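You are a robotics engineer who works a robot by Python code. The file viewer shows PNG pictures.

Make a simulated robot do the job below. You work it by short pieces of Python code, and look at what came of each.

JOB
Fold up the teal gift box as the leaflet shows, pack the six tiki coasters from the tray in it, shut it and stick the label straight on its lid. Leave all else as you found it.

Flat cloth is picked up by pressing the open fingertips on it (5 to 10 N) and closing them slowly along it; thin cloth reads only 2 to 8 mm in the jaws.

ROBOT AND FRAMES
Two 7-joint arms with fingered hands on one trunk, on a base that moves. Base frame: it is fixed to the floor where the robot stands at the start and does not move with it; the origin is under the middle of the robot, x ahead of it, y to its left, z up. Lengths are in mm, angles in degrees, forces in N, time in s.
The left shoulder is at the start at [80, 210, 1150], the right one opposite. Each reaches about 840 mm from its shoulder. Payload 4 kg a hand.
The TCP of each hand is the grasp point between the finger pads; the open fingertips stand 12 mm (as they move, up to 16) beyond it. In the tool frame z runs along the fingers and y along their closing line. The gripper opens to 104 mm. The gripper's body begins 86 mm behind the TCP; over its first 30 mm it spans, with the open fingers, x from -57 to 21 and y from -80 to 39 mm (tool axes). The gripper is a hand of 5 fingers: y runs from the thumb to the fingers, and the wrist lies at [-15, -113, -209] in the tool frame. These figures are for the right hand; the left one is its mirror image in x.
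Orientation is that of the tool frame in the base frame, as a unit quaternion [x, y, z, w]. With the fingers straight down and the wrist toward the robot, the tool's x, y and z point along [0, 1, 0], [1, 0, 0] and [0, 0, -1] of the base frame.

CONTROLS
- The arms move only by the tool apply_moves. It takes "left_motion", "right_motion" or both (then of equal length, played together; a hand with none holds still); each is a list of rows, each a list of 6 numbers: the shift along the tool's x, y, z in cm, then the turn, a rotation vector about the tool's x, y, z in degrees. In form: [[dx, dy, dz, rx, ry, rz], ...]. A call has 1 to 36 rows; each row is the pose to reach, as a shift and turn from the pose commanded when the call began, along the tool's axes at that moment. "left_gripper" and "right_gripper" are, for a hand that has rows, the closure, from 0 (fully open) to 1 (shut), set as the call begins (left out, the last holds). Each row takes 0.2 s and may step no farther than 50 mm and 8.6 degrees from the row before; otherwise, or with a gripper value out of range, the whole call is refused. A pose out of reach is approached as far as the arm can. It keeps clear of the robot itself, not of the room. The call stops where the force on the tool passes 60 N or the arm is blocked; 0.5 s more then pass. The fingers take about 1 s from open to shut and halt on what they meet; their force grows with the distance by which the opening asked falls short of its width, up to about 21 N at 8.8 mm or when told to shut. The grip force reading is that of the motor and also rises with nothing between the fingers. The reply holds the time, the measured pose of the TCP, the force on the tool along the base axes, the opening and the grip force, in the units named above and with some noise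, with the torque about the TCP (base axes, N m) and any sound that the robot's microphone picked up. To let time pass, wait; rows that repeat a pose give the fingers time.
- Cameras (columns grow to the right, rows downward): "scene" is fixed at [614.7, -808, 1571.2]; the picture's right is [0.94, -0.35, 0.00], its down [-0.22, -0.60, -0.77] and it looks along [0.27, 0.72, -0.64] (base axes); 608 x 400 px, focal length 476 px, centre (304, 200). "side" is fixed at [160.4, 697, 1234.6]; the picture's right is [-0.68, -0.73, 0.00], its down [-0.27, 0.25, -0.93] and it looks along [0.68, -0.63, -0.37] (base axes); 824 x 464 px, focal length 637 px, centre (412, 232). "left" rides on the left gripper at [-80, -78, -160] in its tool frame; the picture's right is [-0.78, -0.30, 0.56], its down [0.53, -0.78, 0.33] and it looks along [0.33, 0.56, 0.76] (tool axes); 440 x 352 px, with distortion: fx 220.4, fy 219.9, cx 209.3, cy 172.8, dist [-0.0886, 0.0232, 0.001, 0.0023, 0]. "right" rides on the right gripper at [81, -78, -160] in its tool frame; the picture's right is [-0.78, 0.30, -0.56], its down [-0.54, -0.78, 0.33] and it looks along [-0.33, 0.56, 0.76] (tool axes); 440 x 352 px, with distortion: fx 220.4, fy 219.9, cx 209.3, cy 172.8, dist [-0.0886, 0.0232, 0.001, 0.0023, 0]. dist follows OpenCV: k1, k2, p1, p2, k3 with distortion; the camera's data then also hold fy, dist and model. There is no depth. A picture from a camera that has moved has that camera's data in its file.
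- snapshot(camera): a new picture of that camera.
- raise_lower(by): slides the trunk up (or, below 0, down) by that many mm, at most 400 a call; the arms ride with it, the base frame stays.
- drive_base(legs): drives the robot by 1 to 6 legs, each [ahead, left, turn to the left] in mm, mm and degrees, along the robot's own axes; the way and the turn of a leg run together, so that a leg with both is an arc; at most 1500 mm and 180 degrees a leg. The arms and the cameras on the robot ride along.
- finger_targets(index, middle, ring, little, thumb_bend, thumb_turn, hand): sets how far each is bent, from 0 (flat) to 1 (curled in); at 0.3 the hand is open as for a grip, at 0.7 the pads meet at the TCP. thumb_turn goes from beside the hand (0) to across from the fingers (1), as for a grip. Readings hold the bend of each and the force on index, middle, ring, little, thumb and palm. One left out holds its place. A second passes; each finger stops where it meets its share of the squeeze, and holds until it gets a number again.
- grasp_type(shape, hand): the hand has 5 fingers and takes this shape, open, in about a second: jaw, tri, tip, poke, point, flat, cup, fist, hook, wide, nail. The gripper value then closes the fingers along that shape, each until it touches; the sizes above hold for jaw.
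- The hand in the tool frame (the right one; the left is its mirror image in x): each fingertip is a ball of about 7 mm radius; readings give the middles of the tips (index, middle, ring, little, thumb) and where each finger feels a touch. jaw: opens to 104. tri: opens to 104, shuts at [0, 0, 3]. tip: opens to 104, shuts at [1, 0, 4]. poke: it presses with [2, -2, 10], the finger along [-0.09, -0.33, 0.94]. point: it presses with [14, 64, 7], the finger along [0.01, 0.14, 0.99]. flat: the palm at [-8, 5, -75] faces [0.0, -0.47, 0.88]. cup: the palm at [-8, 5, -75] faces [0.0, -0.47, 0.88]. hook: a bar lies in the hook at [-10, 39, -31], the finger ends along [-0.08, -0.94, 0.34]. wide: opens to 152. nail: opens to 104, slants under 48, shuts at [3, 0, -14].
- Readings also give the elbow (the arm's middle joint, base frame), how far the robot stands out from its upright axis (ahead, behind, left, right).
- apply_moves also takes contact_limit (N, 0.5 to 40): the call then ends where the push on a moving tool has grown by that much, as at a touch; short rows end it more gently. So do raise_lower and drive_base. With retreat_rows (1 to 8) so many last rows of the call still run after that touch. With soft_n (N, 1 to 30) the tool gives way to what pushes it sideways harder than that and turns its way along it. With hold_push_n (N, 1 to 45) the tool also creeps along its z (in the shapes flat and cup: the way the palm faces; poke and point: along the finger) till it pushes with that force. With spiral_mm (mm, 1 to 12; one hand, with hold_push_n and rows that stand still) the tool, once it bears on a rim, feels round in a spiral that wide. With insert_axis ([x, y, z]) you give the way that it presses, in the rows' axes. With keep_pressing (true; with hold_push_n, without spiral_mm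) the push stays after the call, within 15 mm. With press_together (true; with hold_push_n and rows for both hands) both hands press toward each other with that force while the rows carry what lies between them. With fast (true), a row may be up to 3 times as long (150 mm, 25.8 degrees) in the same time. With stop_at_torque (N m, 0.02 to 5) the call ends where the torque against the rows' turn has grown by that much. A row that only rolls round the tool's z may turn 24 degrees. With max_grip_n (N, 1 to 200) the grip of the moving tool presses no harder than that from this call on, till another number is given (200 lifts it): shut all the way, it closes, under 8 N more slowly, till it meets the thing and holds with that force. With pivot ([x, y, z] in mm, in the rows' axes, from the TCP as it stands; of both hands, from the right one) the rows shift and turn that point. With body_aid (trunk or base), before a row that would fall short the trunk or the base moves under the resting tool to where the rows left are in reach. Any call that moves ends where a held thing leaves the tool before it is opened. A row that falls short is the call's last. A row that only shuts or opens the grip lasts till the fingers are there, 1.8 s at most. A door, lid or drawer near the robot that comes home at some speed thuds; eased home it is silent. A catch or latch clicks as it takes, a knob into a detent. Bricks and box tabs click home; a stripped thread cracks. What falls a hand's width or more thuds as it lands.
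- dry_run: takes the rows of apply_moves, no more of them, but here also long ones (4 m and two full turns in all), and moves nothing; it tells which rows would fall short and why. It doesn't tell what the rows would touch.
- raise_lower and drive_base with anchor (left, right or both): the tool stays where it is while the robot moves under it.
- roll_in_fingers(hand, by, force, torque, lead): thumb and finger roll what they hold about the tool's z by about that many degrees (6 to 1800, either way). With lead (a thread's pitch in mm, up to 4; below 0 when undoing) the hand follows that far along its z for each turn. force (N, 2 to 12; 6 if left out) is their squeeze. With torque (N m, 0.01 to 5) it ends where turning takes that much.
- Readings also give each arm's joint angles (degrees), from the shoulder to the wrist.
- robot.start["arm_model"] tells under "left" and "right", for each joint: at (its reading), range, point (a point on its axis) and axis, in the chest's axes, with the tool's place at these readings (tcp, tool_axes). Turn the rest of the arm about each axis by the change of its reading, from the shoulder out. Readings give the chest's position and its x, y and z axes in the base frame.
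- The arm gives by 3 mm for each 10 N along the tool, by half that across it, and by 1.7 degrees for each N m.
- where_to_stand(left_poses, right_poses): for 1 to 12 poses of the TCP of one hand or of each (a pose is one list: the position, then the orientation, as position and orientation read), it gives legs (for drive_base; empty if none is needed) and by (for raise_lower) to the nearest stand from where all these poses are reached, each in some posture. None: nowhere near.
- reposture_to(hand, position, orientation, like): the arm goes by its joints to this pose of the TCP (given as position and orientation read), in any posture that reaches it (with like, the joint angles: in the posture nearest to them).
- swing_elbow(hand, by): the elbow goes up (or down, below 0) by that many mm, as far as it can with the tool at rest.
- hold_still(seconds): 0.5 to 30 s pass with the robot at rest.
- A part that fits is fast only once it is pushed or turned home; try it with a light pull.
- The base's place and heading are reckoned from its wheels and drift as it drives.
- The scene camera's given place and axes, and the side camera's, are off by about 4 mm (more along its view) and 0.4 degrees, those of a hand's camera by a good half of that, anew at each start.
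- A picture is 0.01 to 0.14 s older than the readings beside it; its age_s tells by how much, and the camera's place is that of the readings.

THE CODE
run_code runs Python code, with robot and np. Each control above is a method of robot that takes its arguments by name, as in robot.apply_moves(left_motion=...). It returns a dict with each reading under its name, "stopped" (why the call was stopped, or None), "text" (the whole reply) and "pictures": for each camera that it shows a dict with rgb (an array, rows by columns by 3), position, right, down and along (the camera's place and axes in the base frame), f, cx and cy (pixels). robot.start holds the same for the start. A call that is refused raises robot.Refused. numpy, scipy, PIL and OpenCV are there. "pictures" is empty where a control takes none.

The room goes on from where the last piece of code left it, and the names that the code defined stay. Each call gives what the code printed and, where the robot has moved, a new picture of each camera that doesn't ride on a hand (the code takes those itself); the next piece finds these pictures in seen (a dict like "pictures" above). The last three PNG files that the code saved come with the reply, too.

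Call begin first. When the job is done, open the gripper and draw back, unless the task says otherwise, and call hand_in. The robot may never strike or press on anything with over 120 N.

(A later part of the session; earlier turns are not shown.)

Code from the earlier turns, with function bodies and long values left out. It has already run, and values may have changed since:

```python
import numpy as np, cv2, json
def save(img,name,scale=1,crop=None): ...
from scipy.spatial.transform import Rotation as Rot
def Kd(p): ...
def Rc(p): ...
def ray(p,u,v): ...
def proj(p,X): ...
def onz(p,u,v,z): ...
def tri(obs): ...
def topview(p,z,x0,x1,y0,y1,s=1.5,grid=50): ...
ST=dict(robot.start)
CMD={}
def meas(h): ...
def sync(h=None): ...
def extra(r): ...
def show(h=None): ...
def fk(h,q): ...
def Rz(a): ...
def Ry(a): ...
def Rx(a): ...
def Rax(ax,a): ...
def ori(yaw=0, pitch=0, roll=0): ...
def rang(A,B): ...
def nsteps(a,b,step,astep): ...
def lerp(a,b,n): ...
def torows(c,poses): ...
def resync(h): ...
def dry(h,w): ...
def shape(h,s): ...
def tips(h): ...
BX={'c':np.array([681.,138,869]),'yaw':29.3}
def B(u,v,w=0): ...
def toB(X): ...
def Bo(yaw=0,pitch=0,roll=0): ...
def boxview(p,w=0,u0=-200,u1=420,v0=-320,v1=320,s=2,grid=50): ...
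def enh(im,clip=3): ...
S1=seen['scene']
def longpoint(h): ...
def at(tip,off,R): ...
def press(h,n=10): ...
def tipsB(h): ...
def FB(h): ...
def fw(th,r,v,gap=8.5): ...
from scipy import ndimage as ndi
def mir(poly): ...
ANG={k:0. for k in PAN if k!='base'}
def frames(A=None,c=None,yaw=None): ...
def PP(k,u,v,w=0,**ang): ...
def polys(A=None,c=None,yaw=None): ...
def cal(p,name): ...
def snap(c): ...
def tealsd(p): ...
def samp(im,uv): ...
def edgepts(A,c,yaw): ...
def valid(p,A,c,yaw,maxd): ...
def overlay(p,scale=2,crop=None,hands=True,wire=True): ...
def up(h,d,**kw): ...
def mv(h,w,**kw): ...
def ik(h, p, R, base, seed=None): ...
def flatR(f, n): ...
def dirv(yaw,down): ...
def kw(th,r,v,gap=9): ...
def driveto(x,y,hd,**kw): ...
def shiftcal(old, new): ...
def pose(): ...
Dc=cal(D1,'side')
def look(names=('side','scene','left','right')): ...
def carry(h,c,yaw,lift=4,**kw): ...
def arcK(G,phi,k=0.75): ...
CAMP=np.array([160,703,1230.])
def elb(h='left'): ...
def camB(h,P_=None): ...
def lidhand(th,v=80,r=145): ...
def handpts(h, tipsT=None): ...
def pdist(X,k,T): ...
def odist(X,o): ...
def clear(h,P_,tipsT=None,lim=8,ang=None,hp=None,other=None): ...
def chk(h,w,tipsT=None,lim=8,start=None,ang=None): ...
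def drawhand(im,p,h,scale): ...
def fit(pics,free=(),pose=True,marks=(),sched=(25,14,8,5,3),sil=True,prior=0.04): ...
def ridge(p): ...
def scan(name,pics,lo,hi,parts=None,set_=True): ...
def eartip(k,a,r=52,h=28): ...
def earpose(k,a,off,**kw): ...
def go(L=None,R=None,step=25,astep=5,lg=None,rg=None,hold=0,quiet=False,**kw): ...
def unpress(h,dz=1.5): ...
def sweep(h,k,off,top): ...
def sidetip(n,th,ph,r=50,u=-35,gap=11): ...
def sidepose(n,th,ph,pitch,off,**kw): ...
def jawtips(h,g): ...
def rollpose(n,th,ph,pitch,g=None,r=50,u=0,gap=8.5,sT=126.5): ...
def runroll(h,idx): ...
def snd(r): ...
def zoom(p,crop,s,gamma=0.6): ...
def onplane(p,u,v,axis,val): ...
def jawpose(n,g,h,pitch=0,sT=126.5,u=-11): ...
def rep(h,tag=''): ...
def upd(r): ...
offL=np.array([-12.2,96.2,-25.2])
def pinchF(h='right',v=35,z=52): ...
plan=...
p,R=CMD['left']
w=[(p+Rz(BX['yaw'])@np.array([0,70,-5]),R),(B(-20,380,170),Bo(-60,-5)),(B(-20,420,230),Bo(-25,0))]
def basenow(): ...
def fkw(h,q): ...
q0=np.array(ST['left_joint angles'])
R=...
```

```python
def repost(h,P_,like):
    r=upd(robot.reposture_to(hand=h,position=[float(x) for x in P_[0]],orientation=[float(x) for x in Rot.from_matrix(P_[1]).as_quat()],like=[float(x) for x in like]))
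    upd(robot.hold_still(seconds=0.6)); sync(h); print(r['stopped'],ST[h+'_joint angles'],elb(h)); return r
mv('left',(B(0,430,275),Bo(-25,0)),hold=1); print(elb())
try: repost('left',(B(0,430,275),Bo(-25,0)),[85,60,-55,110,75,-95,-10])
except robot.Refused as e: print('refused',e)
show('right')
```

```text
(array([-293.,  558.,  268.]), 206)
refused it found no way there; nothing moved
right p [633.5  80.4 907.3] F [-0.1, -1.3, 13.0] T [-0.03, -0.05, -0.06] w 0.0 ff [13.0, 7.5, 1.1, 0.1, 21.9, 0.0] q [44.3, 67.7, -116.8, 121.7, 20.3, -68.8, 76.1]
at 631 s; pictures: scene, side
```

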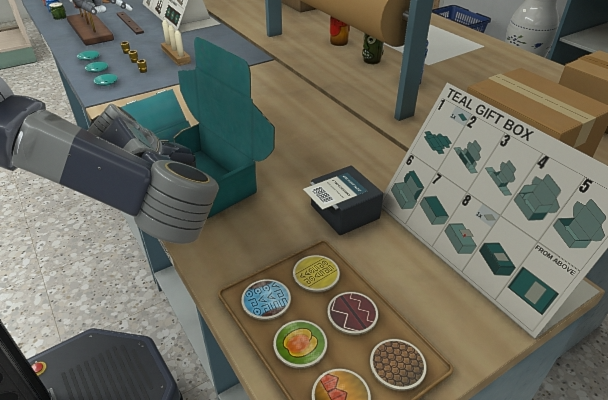

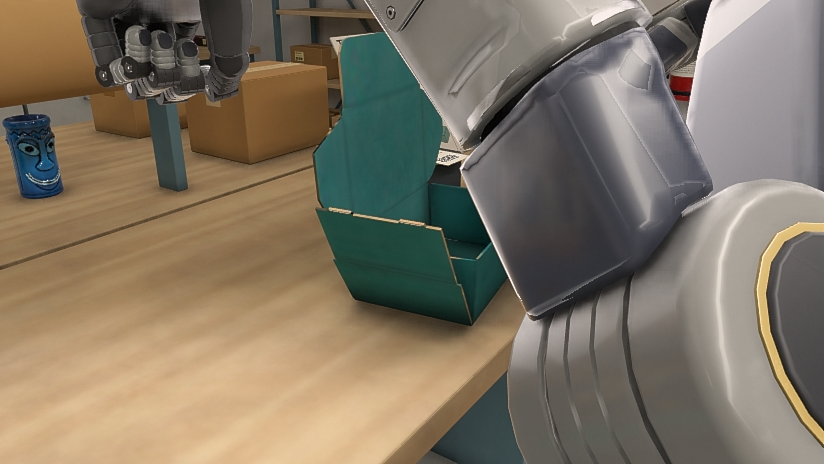

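```python
q0=np.array(ST['left_joint angles']); print(q0)
Q=[np.array(x,float) for x in ([-45,-30,100,118,78,-92,-9],[5,3,55,118,78,-92,-9],[50,32,0,116,78,-92,-9],[85,55,-50,112,76,-92,-10])]
prev=q0
for q1 in Q:
    for s in (0.5,1):
        t,R,pts=fkw('left',prev+(q1-prev)*s); print('  ',toB(t).round(),toB(pts[3]).round(),round(np.linalg.norm(pts[3]-CAMP)),round(np.linalg.norm(pts[5]-CAMP)),clear('left',(t,R),lim=40))
    prev=q1
```

```text
[-94.9 -66.7 133.  107.3  81.1 -99.   -8.2]
   [-78. 446. 168.] [-404.  505.  191.] 321 225 {}
   [-100.  397.  132.] [-444.  400.  135.] 444 233 {}
   [-72. 337. 142.] [-413.  312.  106.] 518 277 {}
   [-15. 326. 217.] [-335.  279.   97.] 536 287 {}
   [ 21. 316. 295.] [-266.  312.  106.] 499 286 {}
   [ 33. 325. 339.] [-234.  392.  133.] 419 287 {}
   [ 36. 341. 312.] [-250.  468.  167.] 336 309 {}
   [ 11. 395. 241.] [-303.  532.  215.] 258 314 {}
at 631 s; pictures: none, as the robot has not moved
```

```python
for q1 in Q:
    t,R,pts=fkw('left',q1)
    try: repost('left',(t,R),q1)
    except robot.Refused as e: print('refused',e); break
pics=look(); ANG.update(SL=52,PL=3,IL=3); fit(pics,['SL','IL'],sched=(14,8,5,3))
save(overlay(pics[0],2,(250,20,620,340)),'a.png')
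```

```text
None [-43.9, -33.4, 98.0, 118.1, 80.4, -89.4, -8.6] (array([-452.,  409.,  144.]), 437)
None [9.7, 2.5, 50.7, 118.3, 78.7, -92.2, -8.9] (array([-332.,  276.,   97.]), 538)
None [48.2, 31.7, 2.6, 116.9, 77.6, -93.1, -8.8] (array([-226.,  384.,  128.]), 429)
None [92.9, 64.4, -61.6, 112.9, 83.4, -80.8, -7.6] (array([-334.,  561.,  259.]), 216)
fit c [696.1 132.2 862. ] yaw 22.9 {'SL': 56, 'IL': 2} n [113, 111, 86, 69] rms 0.99
at 643 s; pictures: scene, side, a.png
```

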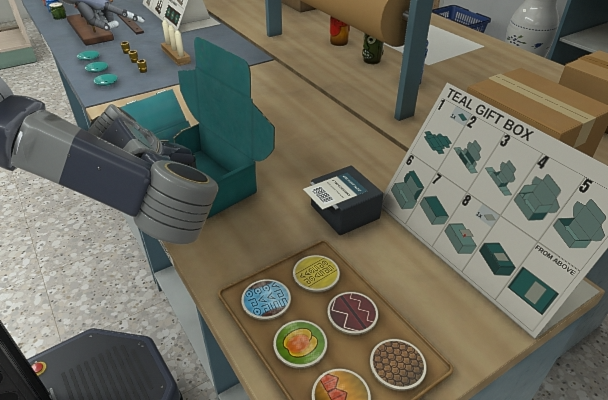

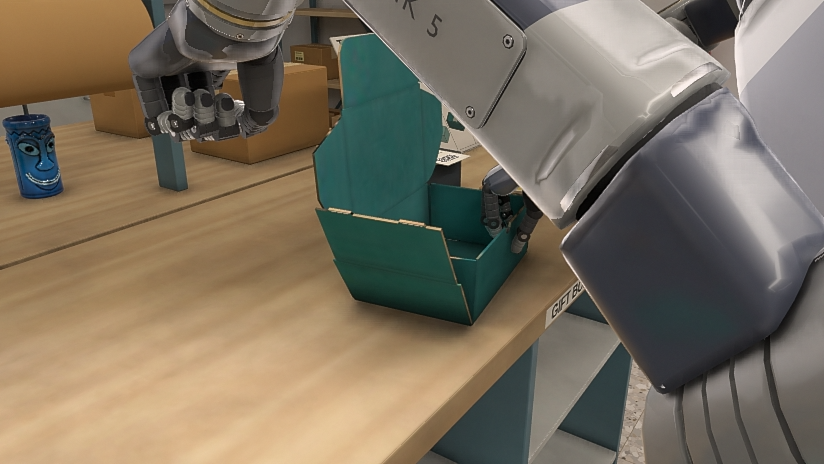

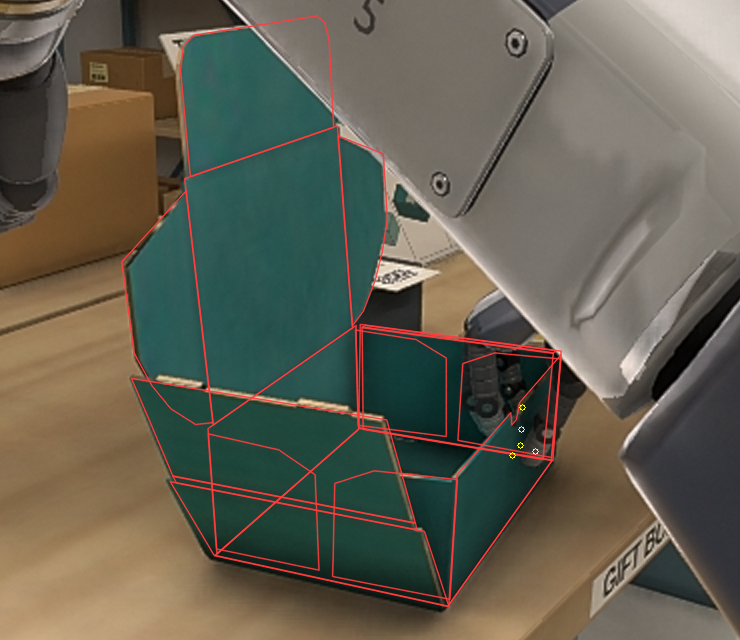

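```python
shape('left','jaw'); upd(robot.hold_still(seconds=2)); sync('left')
steps=[(48,0,22,0),(58,12,22,0),(68,20,22,0),(78,24,22,0),(87,28,22,0),(90,45,22,0),(90,60,22,0),(90,75,22,0),(90,90,22,0),(90,96,22,.12),(90,102,21,.24),(90,108,19,None),(90,117,17,None),(90,126,14,None),(90,135,11,None),(90,144,8,None),(90,152,5,None),(90,160,3,None),(90,167,1,None),(90,174,0,None),(90,180,0,None)]
W=[]
for th,ph,pi,g in steps:
    P_,g=rollpose('L',th,ph,pi,g,r=np.interp(ph,[0,90,180],[58,66,65]),sT=127.5); W.append((P_,g)); T_=jawtips('left',g)
    c=clear('left',P_,T_,ang={'SL':th,'PL':ph/2,'IL':ph/2}); [c.pop(k,0) for k in('IL','eFL','eKL')]
    if c and (ph%3==0): print(th,ph,round(g,2),toB(P_[0]+P_[1]@T_[1]),toB(P_[0]+P_[1]@T_[4]),c)
pre=[(B(-10,350,170),Bo(-60,10)),(W[0][0][0]+Rz(BX['yaw'])@np.array([0,25,10]),W[0][0][1])]
chk('left',pre+[W[0][0]]); d=dry('left',pre+[x[0] for x in W]).split('\n')[0]; print(d)
if 'every' in d:
    for x in pre: mv('left',x,step=15); print(elb())
    runroll('left',range(0,9)); print(elb(),ST['left_joint angles'])
    save(np.hstack([overlay(snap('left'),1.5,wire=False),overlay(snap('right'),1.5)]),'a.png')
```

```text
90 102 0.24 [-0.  45.3 84.2] [-11.  133.8  52.1] {'SL': (6, 'thumb2')}
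90 108 0.31 [ 0.  45.9 77. ] [-11.  128.   50.5] {'SL': (1, 'thumb2')}
90 117 0.35 [ 0.  48.2 66.4] [-11.  128.   43.7] {'SL': (0, 'thumb2')}
90 126 0.4 [ 0.  52.  56.4] [-11.  127.9  39.1] {'SL': (0, 'thumb2')}
90 135 0.46 [ 0.  57.3 47.1] [-11.  127.8  35. ] {'SL': (0, 'thumb2')}
90 144 0.53 [ 0.  63.9 38.8] [-11.  127.7  31.3] {'SL': (0, 'thumb2')}
90 174 0.82 [-0.  93.3 20.2] [-11.  127.5  21.4] {'SL': (0, 'thumb2')}
90 180 0.88 [  0.  100.   18.5] [-11.  127.5  19.6] {'SL': (0, 'thumb2'), 'PL': (6, 'little1')}
every row is in reach
(array([-340.,  534.,  217.]), 260)
(array([-292.,  504.,  194.]), 289)
0 w 98.9 [ -0.9 221.3 104.6] [-11.3 332.7  62.7] [-0.1 -0.3  0.3] [0.0, 0.1, 0.0, 0.1, 0.0, 0.0] [-0.8 -0.1 12.8] []
12 w 98.9 [  0.6 194.3 130.3] [ -9.8 305.7  88.4] [0.2 0.5 0. ] [0.1, 0.2, 0.0, 0.1, 0.0, 0.0] [-0.9 -0.3 13.2] []
20 w 98.9 [ -1.7 161.6 144.7] [-10.6 272.4 102.8] [ 0.3  0.4 -0.1] [0.1, 0.2, 0.0, 0.0, 0.1, 0.1] [-1.3 -0.1 13.5] []
24 w 98.6 [ -1.8 132.7 151.2] [-10.4 243.5 109.5] [-0.1  0.7  0.2] [0.5, 0.0, 0.0, 0.0, 0.0, 0.0] [-0.5 -0.  13.3] []
28 w 98.1 [ -1.  104.  150.6] [-11.6 215.2 107.8] [0.2 1.  0.5] [0.1, 0.9, 0.0, 0.1, 0.1, 0.0] [-0.7  0.2 12.9] []
45 w 98.8 [  0.5  76.7 144.3] [-10.3 188.5 100.5] [0.2 2.2 0.2] [0.0, 1.7, 0.0, 0.1, 0.0, 0.1] [-0.4 -0.3 12.9] []
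60 w 98.8 [ -1.   61.6 133.6] [-11.8 173.4  89.8] [0.  1.4 1.4] [0.0, 1.5, 0.0, 0.0, 0.0, 0.1] [-0.9  0.4 13.4] []
75 w 98.8 [ -1.   49.9 117.3] [-11.8 162.1  75.2] [0.  1.2 1. ] [0.0, 1.2, 0.0, 0.1, 0.1, 0.1] [-1.  -0.3 14.2] []
90 w 98.8 [ -3.   44.8 102.3] [-13.4 157.   59.5] [0.7 0.  1.3] [0.1, 1.1, 0.1, 0.1, 0.0, 0.1] [-0.4  0.1 13.9] []
(array([-237.,  454.,  165.]), 348) [59.7, 40.2, -79.7, 94.5, 91.4, -68.5, -63.2]
at 665 s; pictures: scene, side, a.png
```

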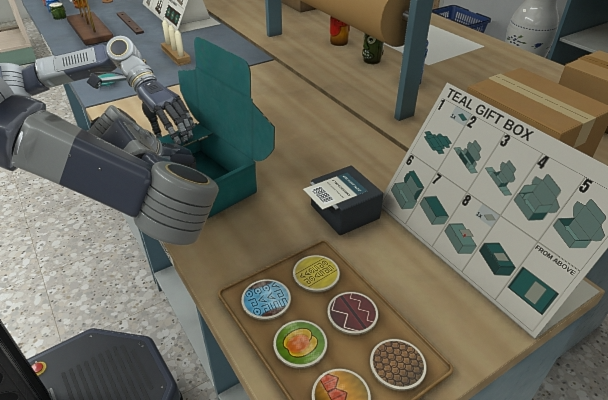

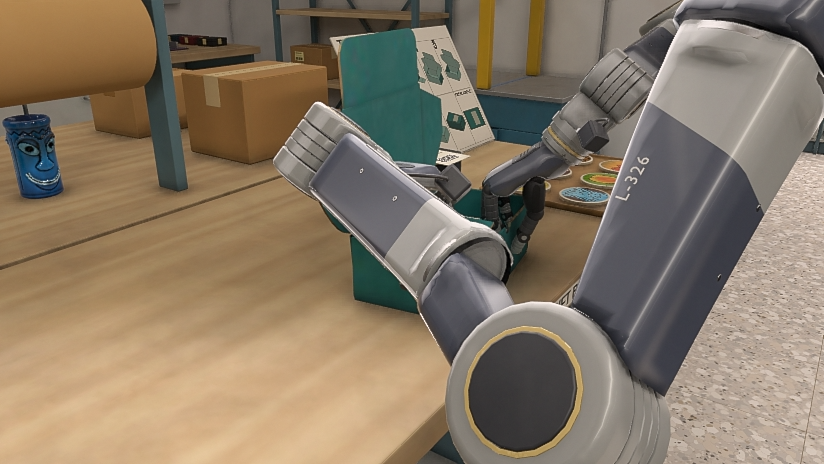

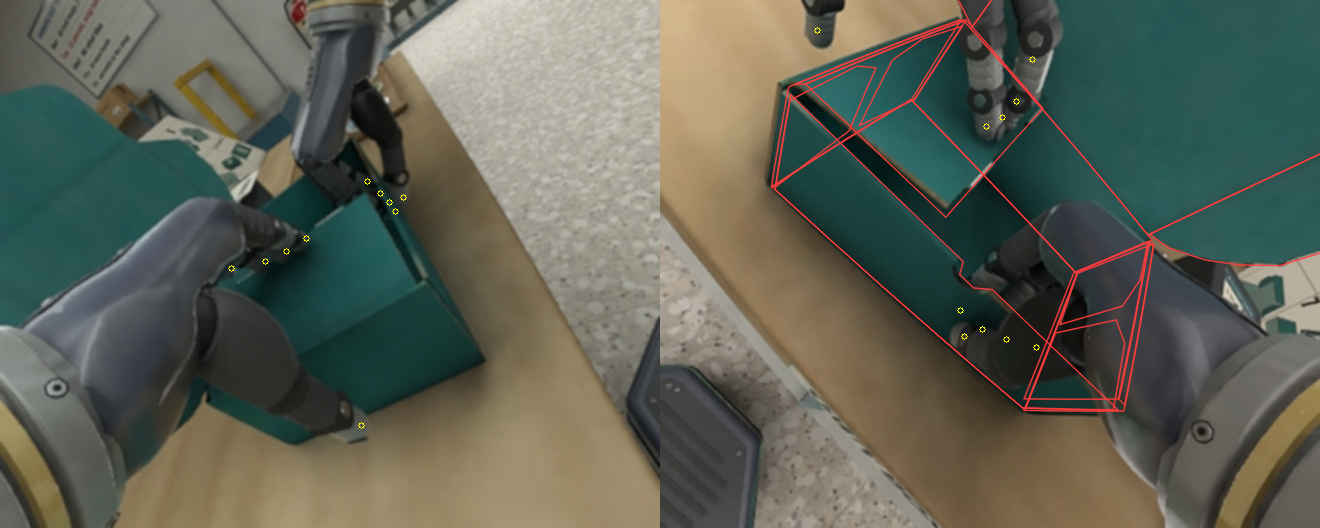

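```python
runroll('left',range(9,len(steps)))
mv('left',jawpose('L',.89,19,sT=126.5),lg=1.0,step=2,hold=4); rep('left','shut')
save(np.hstack([overlay(snap('left'),1.5,wire=False),overlay(snap('right'),1.5,wire=False)]),'a.png')
```

```text
96 w 90.2 [-1.8 43.5 93. ] [-11.8 142.6  52.6] [-0.2 -0.1  1.5] [0.3, 1.3, 0.0, 0.1, 0.0, 0.1] [-1.2  0.3 14.3] []
102 w 77.7 [-2.3 42.5 85.8] [-12.2 131.6  52.3] [ 0.  -0.6  1.4] [0.3, 1.1, 0.0, 0.1, 0.1, 0.1] [-0.4  0.4 14.2] []
108 w 72.6 [-0.5 44.6 78.6] [-11.6 127.   52. ] [-0.6  4.9  1.3] [1.1, 0.2, 0.0, 0.1, 2.5, 0.1] [-0.5 -1.2 14. ] []
117 w 68.4 [-0.2 46.5 69.7] [-11.3 125.3  46.5] [-0.9  3.9  4. ] [1.3, 0.0, 0.0, 0.1, 4.1, 0.0] [-0.2 -0.4 13.9] []
126 w 61.5 [ 0.3 50.1 58.3] [-10.5 125.4  41.1] [0.2 2.8 3.2] [1.0, 0.1, 0.0, 0.0, 3.5, 0.0] [-0.6 -0.1 13.7] []
135 w 54.8 [ 1.7 56.3 50.7] [ -9.3 127.4  37.6] [-0.6  4.9  4.8] [1.0, 0.1, 0.1, 0.0, 3.2, 0.0] [-0.2 -0.9 13.8] []
144 w 47.9 [ 0.7 64.  43.1] [-10.5 126.6  34.1] [-0.6  5.5  4. ] [1.3, 0.0, 0.2, 0.0, 3.2, 0.1] [-0.1 -0.9 13.8] []
152 w 42.1 [-0.6 70.9 36.5] [-10.3 127.6  30.8] [0.1 5.5 5.2] [0.9, 0.1, 0.4, 0.1, 3.0, 0.0] [ 0.4 -1.3 13.5] []
160 w 33.9 [ 1.6 77.7 31.7] [ -8.4 124.6  28.4] [0.7 6.5 3.9] [0.8, 0.1, 0.4, 0.0, 3.3, 0.1] [-0.4 -3.1 13.2] []
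167 w 28.5 [-0.8 83.9 26.2] [-12.7 123.3  26.1] [1.3 3.  2.5] [4.8, 1.2, 0.4, 0.0, 8.8, 0.0] [-0.2 -2.2 13.1] []
174 w 25.2 [ 0.5 88.  26.4] [-11.  124.1  26.6] [ 2.4 -0.3  6.8] [10.3, 4.9, 1.9, 0.0, 15.2, 0.0] [-0.4 -1.3 13.9] []
  OFF left [6.9 0.8] [ 1.1 -4.   5.5] [49.9, 47.6, -85.8, 93.7, 74.1, -68.0, -46.4]
  stopped: 
180 w 24.5 [-0.2 89.4 25.5] [-11.7 125.4  25.4] [ 3.3 -4.2  8.7] [13.1, 6.0, 2.7, 0.0, 15.6, 0.0] [ 0.3 -0.8 13.6] []
halt
  OFF left [6.1 0.9] [-0.5 -3.1  5.2] [49.7, 47.8, -85.6, 93.1, 74.8, -68.3, -47.4]
  stopped: 
shut w 24.2 [-0.8 88.9 24.4] [-12.3 125.1  24.8] [ 2.1 -4.6 16.8] [14.5, 7.1, 2.6, 0.1, 16.6, 0.0] [-0.3 -1.8 14.4] {}
at 683 s; pictures: scene, side, a.png
```

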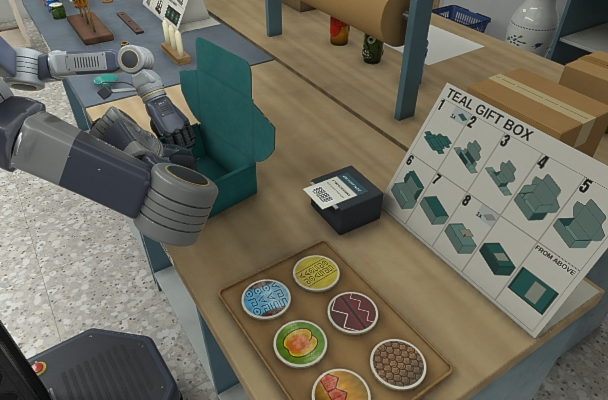

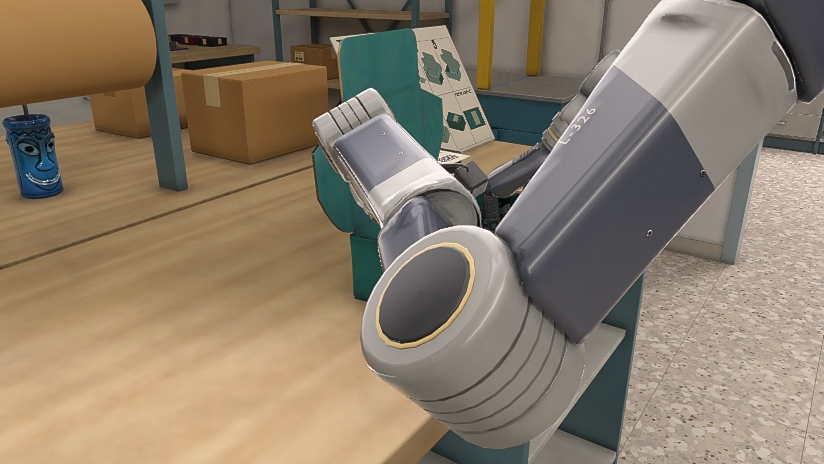

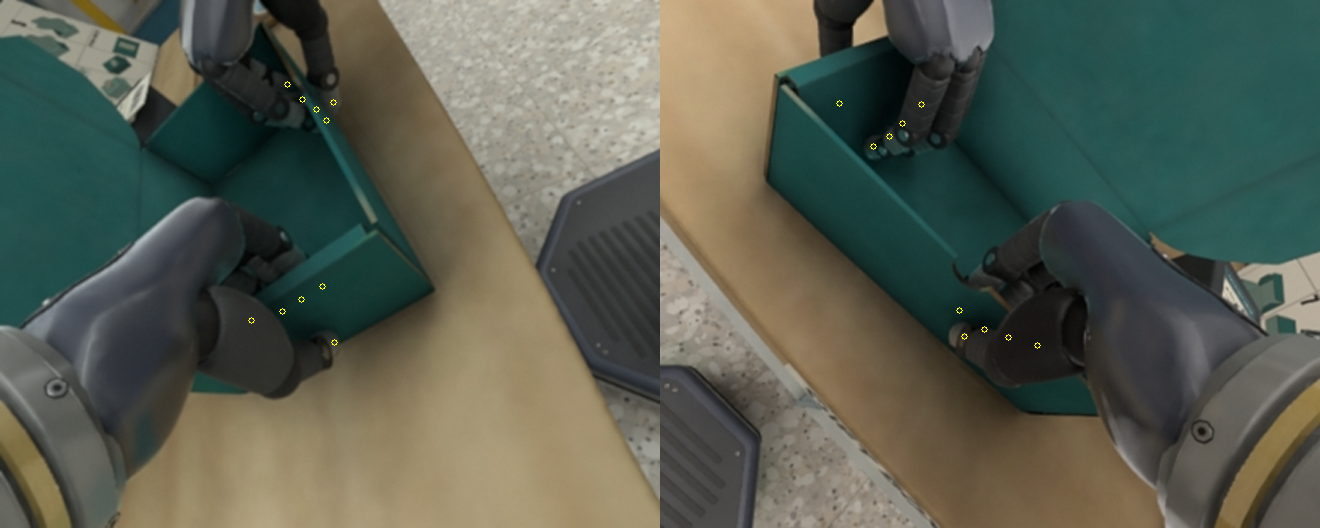

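```python
mv('left',jawpose('L',0.66,26,sT=129),lg=0.66,step=3,hold=3); rep('left','open')
mv('left',jawpose('L',0.55,26,sT=131),lg=0.55,step=4,hold=3); rep('left','open')
r=mv('left',jawpose('L',0.55,16,sT=131),step=4,hold=2,contact_limit=8); rep('left','down')
for g,hh in ((0.63,16),(0.7,16),(0.77,16.5),(0.84,17),(0.9,17),(1.0,17)):
    mv('left',jawpose('L',min(g,.89),hh,pitch=0,sT=128),lg=g,step=2,hold=3); rep('left',g)
    if abs(FB('left')[1])>12: break
```

```text
open w 35.4 [ 1.3 83.4 22.9] [ -8.4 129.4  24.9] [-0.2 -0.9  0.3] [0.3, 0.3, 0.6, 0.1, 0.0, 0.0] [ 0.  -2.3 13.9] {}
open w 47.7 [ 1.5 73.7 22.9] [ -9.6 136.5  24.9] [ 0.1 -0.5  0.1] [0.1, 0.8, 0.1, 0.1, 0.0, 0.1] [ 0.1 -2.  14.2] {}
down w 46.8 [ 3.4 74.9 13.4] [ -9.5 135.7  14.8] [-0.1 -0.7  0.4] [0.1, 0.6, 0.1, 0.0, 0.1, 0.1] [ 0.3 -2.3 14.6] {}
0.63 w 38.9 [ 2.8 78.3 13.4] [ -8.5 133.5  15.7] [-0.2  0.2  0.1] [0.1, 0.6, 0.1, 0.0, 0.0, 0.1] [ 0.6 -2.4 14. ] {}
  stopped: stopped in row 5 (left hand): the held thing left the tool; the commanded pose is now the 
0.7 w 30.2 [ 1.5 84.8 14.5] [-10.2 131.2  16.7] [-0.8 -2.6  0.1] [0.8, 1.1, 0.0, 0.0, 0.0, 0.0] [ 1.2 -1.6 13.7] {}
0.77 w 24.8 [-0.5 88.4 15. ] [-11.  127.2  15.3] [ 0.8 -0.4  0.5] [2.9, 1.8, 1.1, 0.0, 5.7, 0.1] [ 0.9 -2.6 13.8] {}
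0.84 w 21.8 [ 0.7 93.  16.4] [-11.3 125.4  17.3] [-1.   1.2 -0.5] [4.8, 2.2, 1.7, 0.0, 10.1, 0.0] [ 1.2 -3.3 13.9] {}
0.9 w 15.2 [ -0.4 100.2  13.9] [-12.6 126.4  15.9] [-1.1  0.2  0. ] [6.0, 3.1, 1.1, 1.1, 11.7, 0.0] [-0.1 -0.6 13.6] {}
1.0 w 10.8 [  1.1 105.9  15.7] [-10.  124.9  16.3] [-0.7  1.9  0.1] [7.5, 3.1, 1.5, 0.4, 16.2, 0.0] [-0.8  0.  14.4] {}
at 697 s; pictures: scene, side
```

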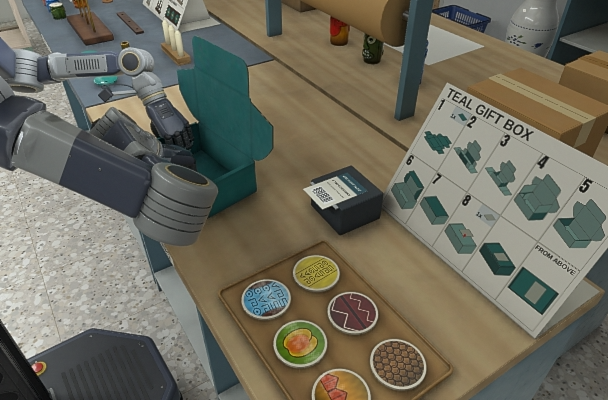

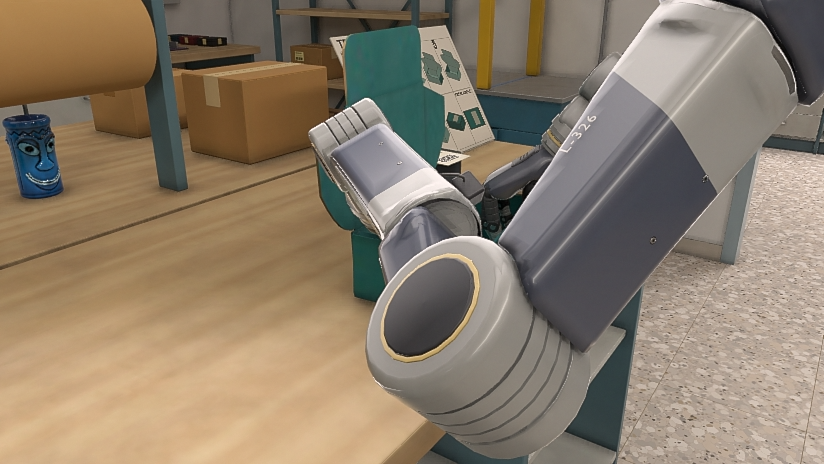

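```python
mv('left',CMD['left'],hold=3); rep('left')
for g in (0.8,0.65):
    mv('left',CMD['left'],lg=g,hold=3); rep('left',g)
ANG.update(SL=90,PL=90,IL=90,eFL=90,eKL=90)
up('left',100,step=12)
pics=look(); fit(pics,['K','lid'],sched=(8,5,3))
save(np.hstack([overlay(pics[2],2,wire=False),overlay(pics[3],2,wire=False)]),'a.png')
```

```text
w 10.2 [  1.1 105.9  15.8] [-10.  124.9  16.4] [-0.2  3.5  0.1] [7.8, 3.3, 1.6, 0.4, 16.5, 0.1] [-0.8 -0.3 14.3] {}
  >> heard: click, click
  extra {'heard': 'click, click'}
0.8 w 20.2 [ 1.6 98.2 17.6] [-10.1 128.   18.7] [-0.1  1.  -0.5] [0.0, 0.1, 0.1, 0.1, 0.1, 0.0] [ 0.7 -0.3 14.2] {'heard': 'click, click'}
0.65 w 36.6 [ 2.1 88.8 16.2] [-10.1 139.7  17.6] [-0.  -0.1  0.1] [0.0, 0.0, 0.1, 0.0, 0.1, 0.0] [ 1.  -2.1 13.9] {}
fit c [694.8 132.9 862. ] yaw 21.6 {'K': 83, 'lid': 4} n [20, 92, 100, 63] rms 1.04
at 704 s; pictures: scene, side, a.png
```

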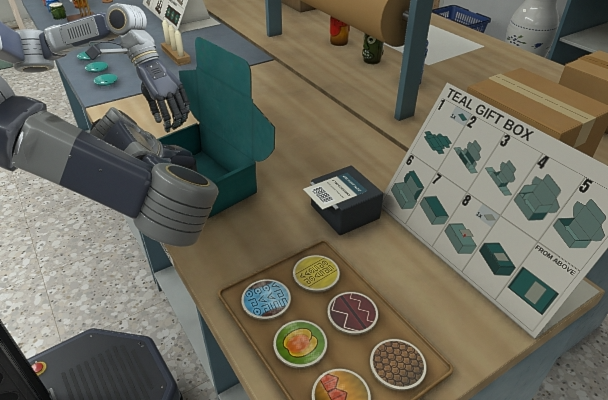

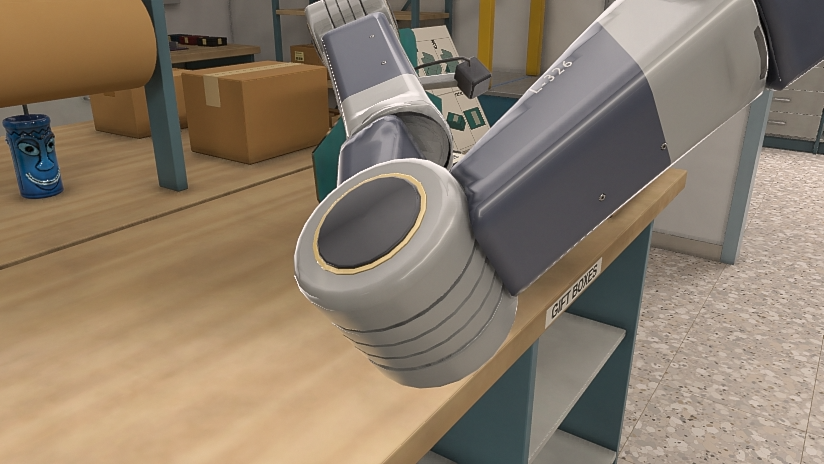

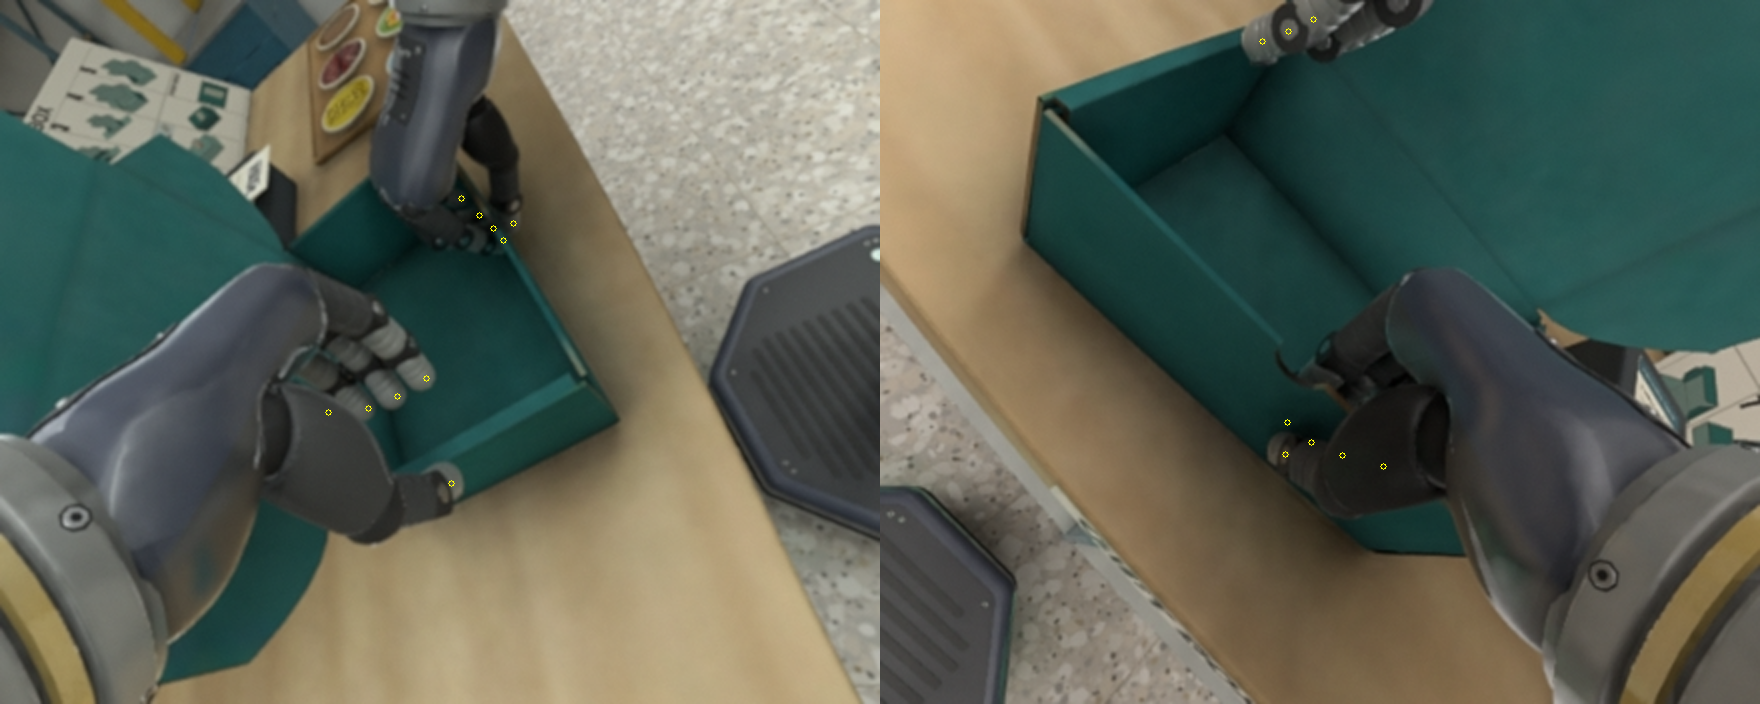

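```python
ANG.update(K=88,lid=-1)
w=[(B(-20,240,150),Bo(-70,0)),(B(-30,300,200),Bo(-40,0))]; chk('left',w); mv('left',w); print(elb())
unpress('right',1); mv('right',CMD['right'],rg=0.4,hold=4)
w=[(CMD['right'][0]+[0,0,90],CMD['right'][1]),([660,-200,1030],ori(10,0)),([720,-440,1030],ori(0,0))]; chk('right',w); mv('right',w,rg=None,hold=2); mv('right',CMD['right'],rg=0,hold=3)
pics=look(); fit(pics[:3],['K','lid'],sched=(8,5,3))
Rp=pics[3]
save(np.hstack([topview(Rp,873,640,1020,-600,-150,2),topview(cal(S1,'scene'),873,640,1020,-600,-150,2)]),'a.png')
save(np.hstack([zoom(Dc,(470,140,670,225),6,1)]),'b.png')
```

```text
(array([-307.,  534.,  235.]), 235)
fit c [696.7 134.8 862. ] yaw 22.5 {'K': 86, 'lid': 0} n [115, 169, 139] rms 0.87
at 725 s; pictures: scene, side, a.png, b.png
```

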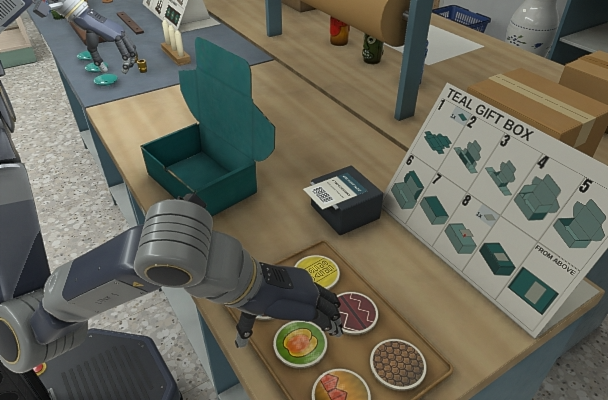

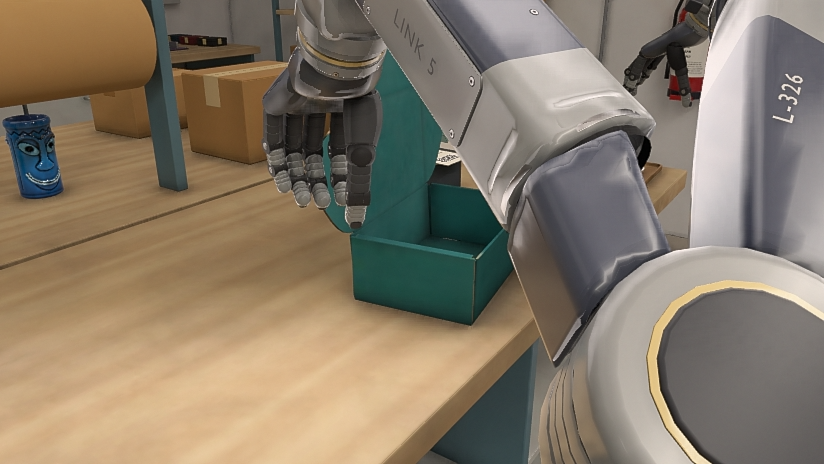

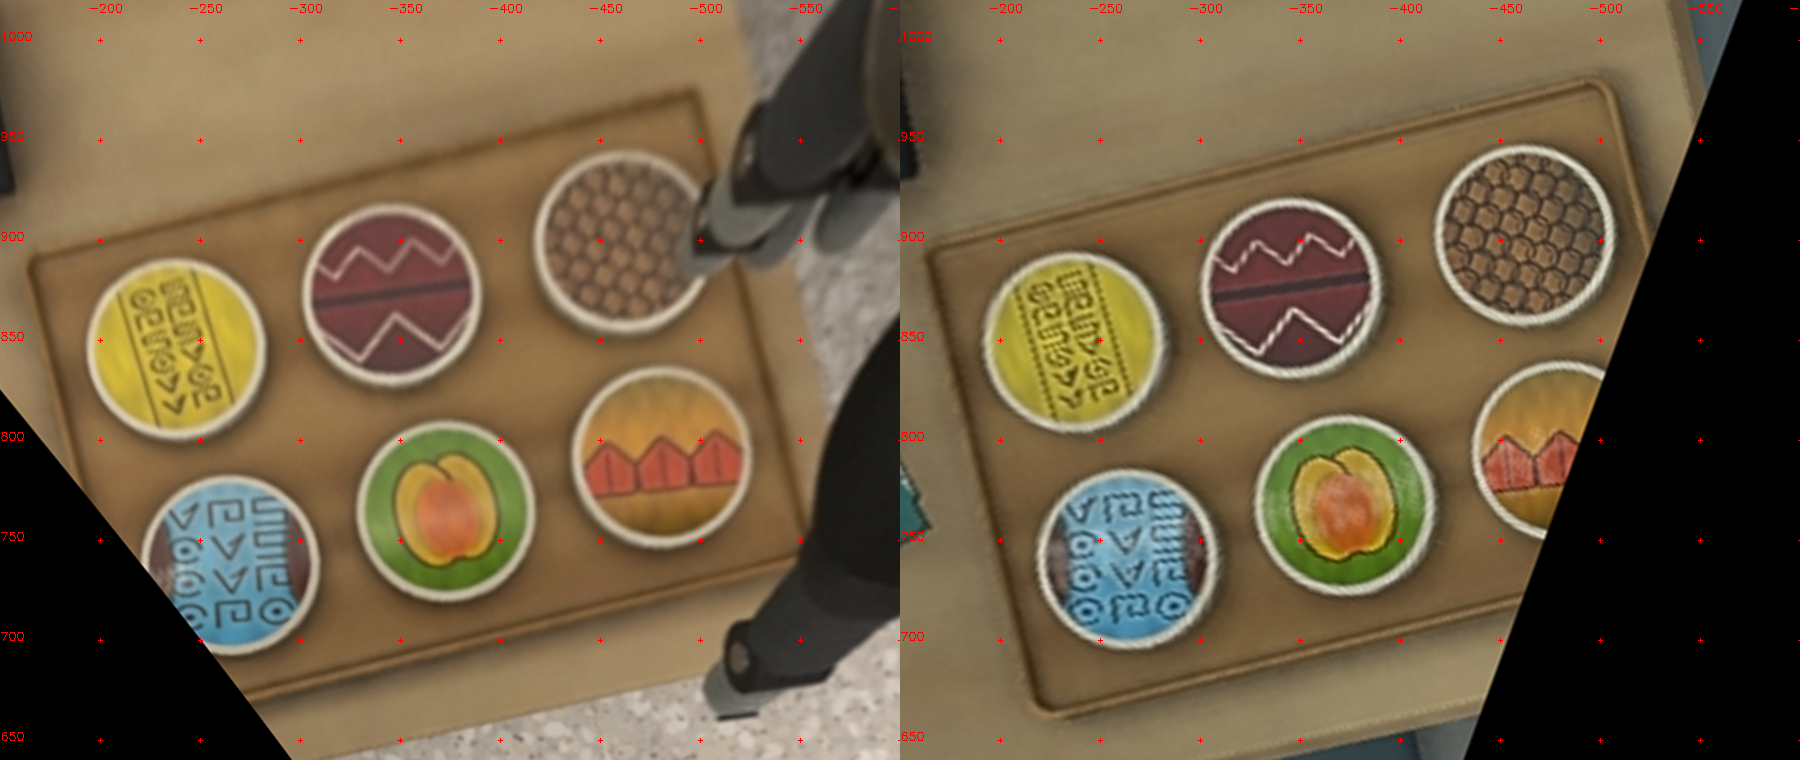

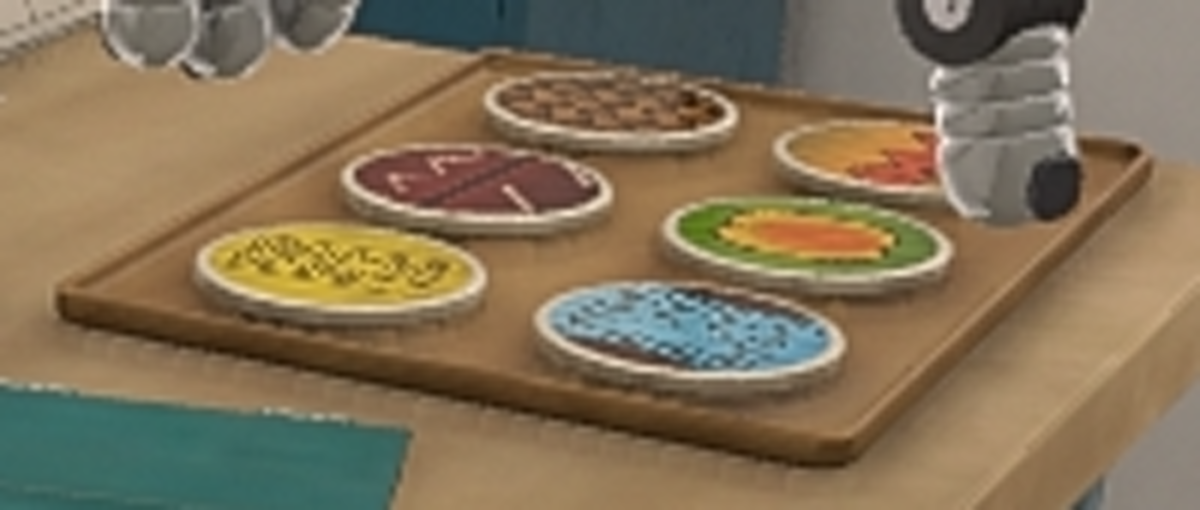

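```python
CO={'blue':(738.5,-265),'yellow':(846.5,-238),'green':(765.5,-373),'maroon':(874,-346),'orange':(792.5,-481),'brown':(900.5,-462)}
Rk=ori(-31,0)
mv('right',([738,-265,960],Rk)); r=shape('right','tri'); r=upd(robot.hold_still(seconds=2.5)); print(r['right_fingertips'],r['right_gripper_width'])
def findco(p,c,z=873):
    # circle fit to the pale rim in a top view
    s=3;im=topview(p,z,c[0]-62,c[0]+62,c[1]-62,c[1]+62,s,0).astype(np.float32)
    g=cv2.GaussianBlur(im.min(2),(0,0),1.5);a=np.linspace(0,2*np.pi,90,endpoint=False);best=None
    for dx in np.arange(-10,10.1,.5):
        for dy in np.arange(-10,10.1,.5):
            f=lambda rr:ndi.map_coordinates(g,[(62-dx-rr*np.cos(a))*s,(62-dy-rr*np.sin(a))*s],order=1,mode='nearest')
            sc=np.clip(f(42.7)-np.maximum(f(38.5),f(47.5)),0,60).mean()
            if best is None or sc>best[0]: best=(sc,dx,dy)
    return np.array([c[0]+best[1],c[1]+best[2]]),round(float(best[0]),1)
Rp=snap('right')
for k in('blue','yellow','green','maroon'): print(k,findco(Rp,CO[k]),findco(cal(S1,'scene'),CO[k]))
save(overlay(Rp,2,wire=False),'a.png')
```

```text
[[8.9, 56.9, 3.8], [-8.6, 58.8, 3.8], [-24.1, -7.7, -54.4], [-36.1, -8.4, -60.4], [-0.1, -59.8, 1.4]] 97.6
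blue (array([ 736.5, -264. ]), 59.0) (array([ 740.5, -263.5]), 59.0)
yellow (array([ 845.5, -236. ]), 60.0) (array([ 848.5, -236.5]), 60.0)
green (array([ 765. , -371.5]), 36.0) (array([ 766.5, -372.5]), 60.0)
maroon (array([ 873.5, -344.5]), 47.2) (array([ 876.5, -345. ]), 59.5)
at 733 s; pictures: scene, side, a.png
```

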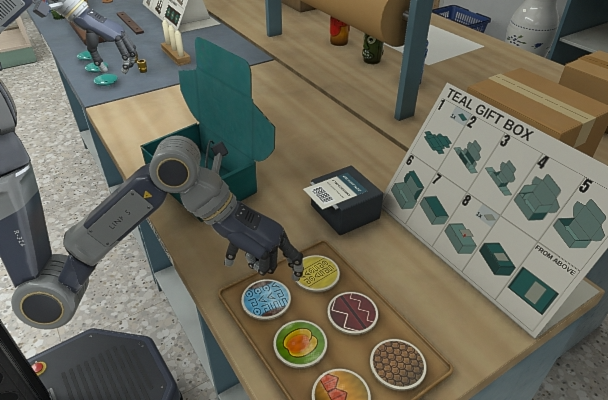

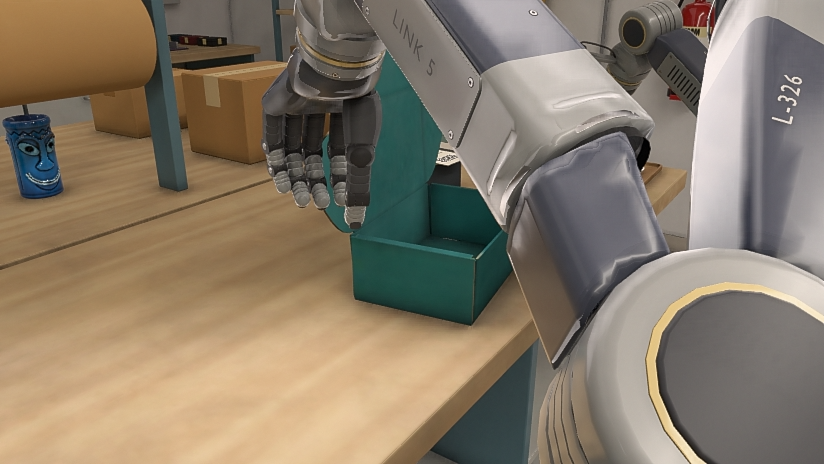

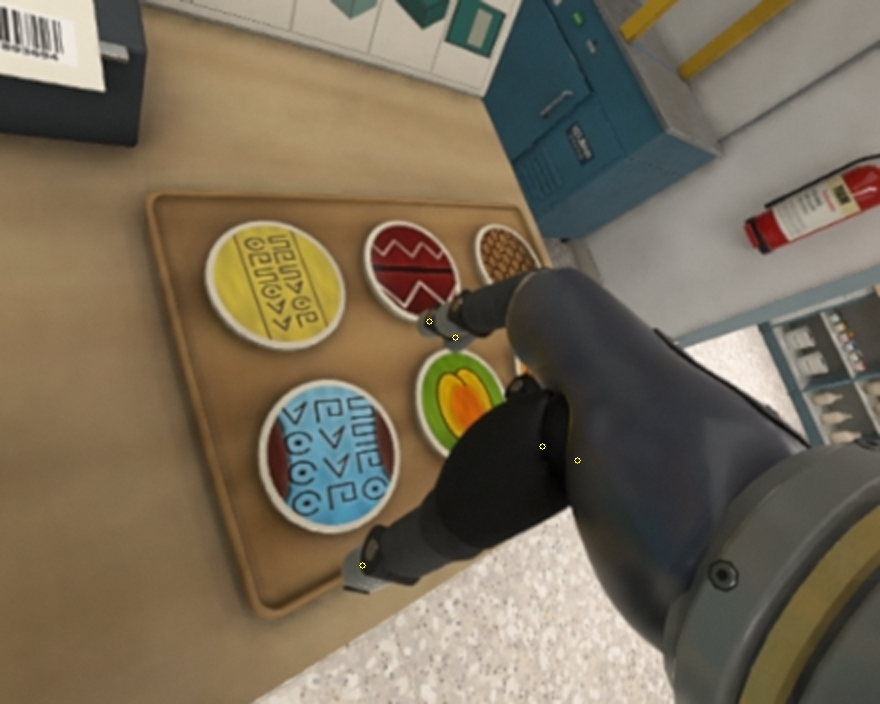

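```python
CO={'blue':(737.5,-264),'yellow':(846.5,-236.5),'green':(765.5,-372),'maroon':(874.5,-345),'orange':(792.5,-480.5),'brown':(900.5,-461.5)}
Rk=ori(-31,1.2); c=CO['blue']
mv('right',([c[0],c[1],895],Rk),rg=0,hold=3); show('right'); print(tips('right')[[0,1,4]])
r=mv('right',([c[0],c[1],868],Rk),step=2,contact_limit=3); show('right'); print(r.get('right_touch'))
upd(robot.hold_still(seconds=0.6)); show('right'); print(ST.get('right_touch'),ST['right_mean force'],CMD['right'][0])
save(overlay(snap('right'),2,wire=False),'a.png')
```

```text
right p [ 735.9 -262.5  895.5] F [-0.6, -0.4, -0.3] T [-0.02, 0.03, 0.03] w 97.6 ff [0.0, 0.0, 0.1, 0.0, 0.0, 0.1] q [82.1, 3.4, -49.8, 112.5, -6.6, -77.8, 14.1]
[[ 789.3 -284.1  892.7]
 [ 782.  -300.1  892.8]
 [ 684.6 -231.9  893. ]]
  stopped: stopped in row 12 (right hand): the force on the tool changed by as much as was asked; the
right p [ 737.7 -262.8  874.7] F [-0.4, -0.1, 0.6] T [-0.03, -0.02, 0.02] w 97.6 ff [0.0, 0.6, 0.0, 0.0, 0.4, 0.1] q [82.3, 0.4, -48.8, 109.9, -8.1, -72.7, 12.9]
[None, [-11.7, 62.6, 11.6], None, None, None]
right p [ 737.7 -262.8  874.7] F [0.6, -0.4, 0.3] T [-0.02, -0.03, -0.02] w 97.6 ff [0.0, 0.6, 0.0, 0.0, 0.2, 0.0] q [82.3, 0.4, -48.8, 109.8, -8.1, -72.7, 12.9]
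[None, [-12.1, 61.7, 12.1], None, None, None] [0.0, -0.26, 0.77] [ 737.8 -262.8  874.5]
at 740 s; pictures: scene, side, a.png
```

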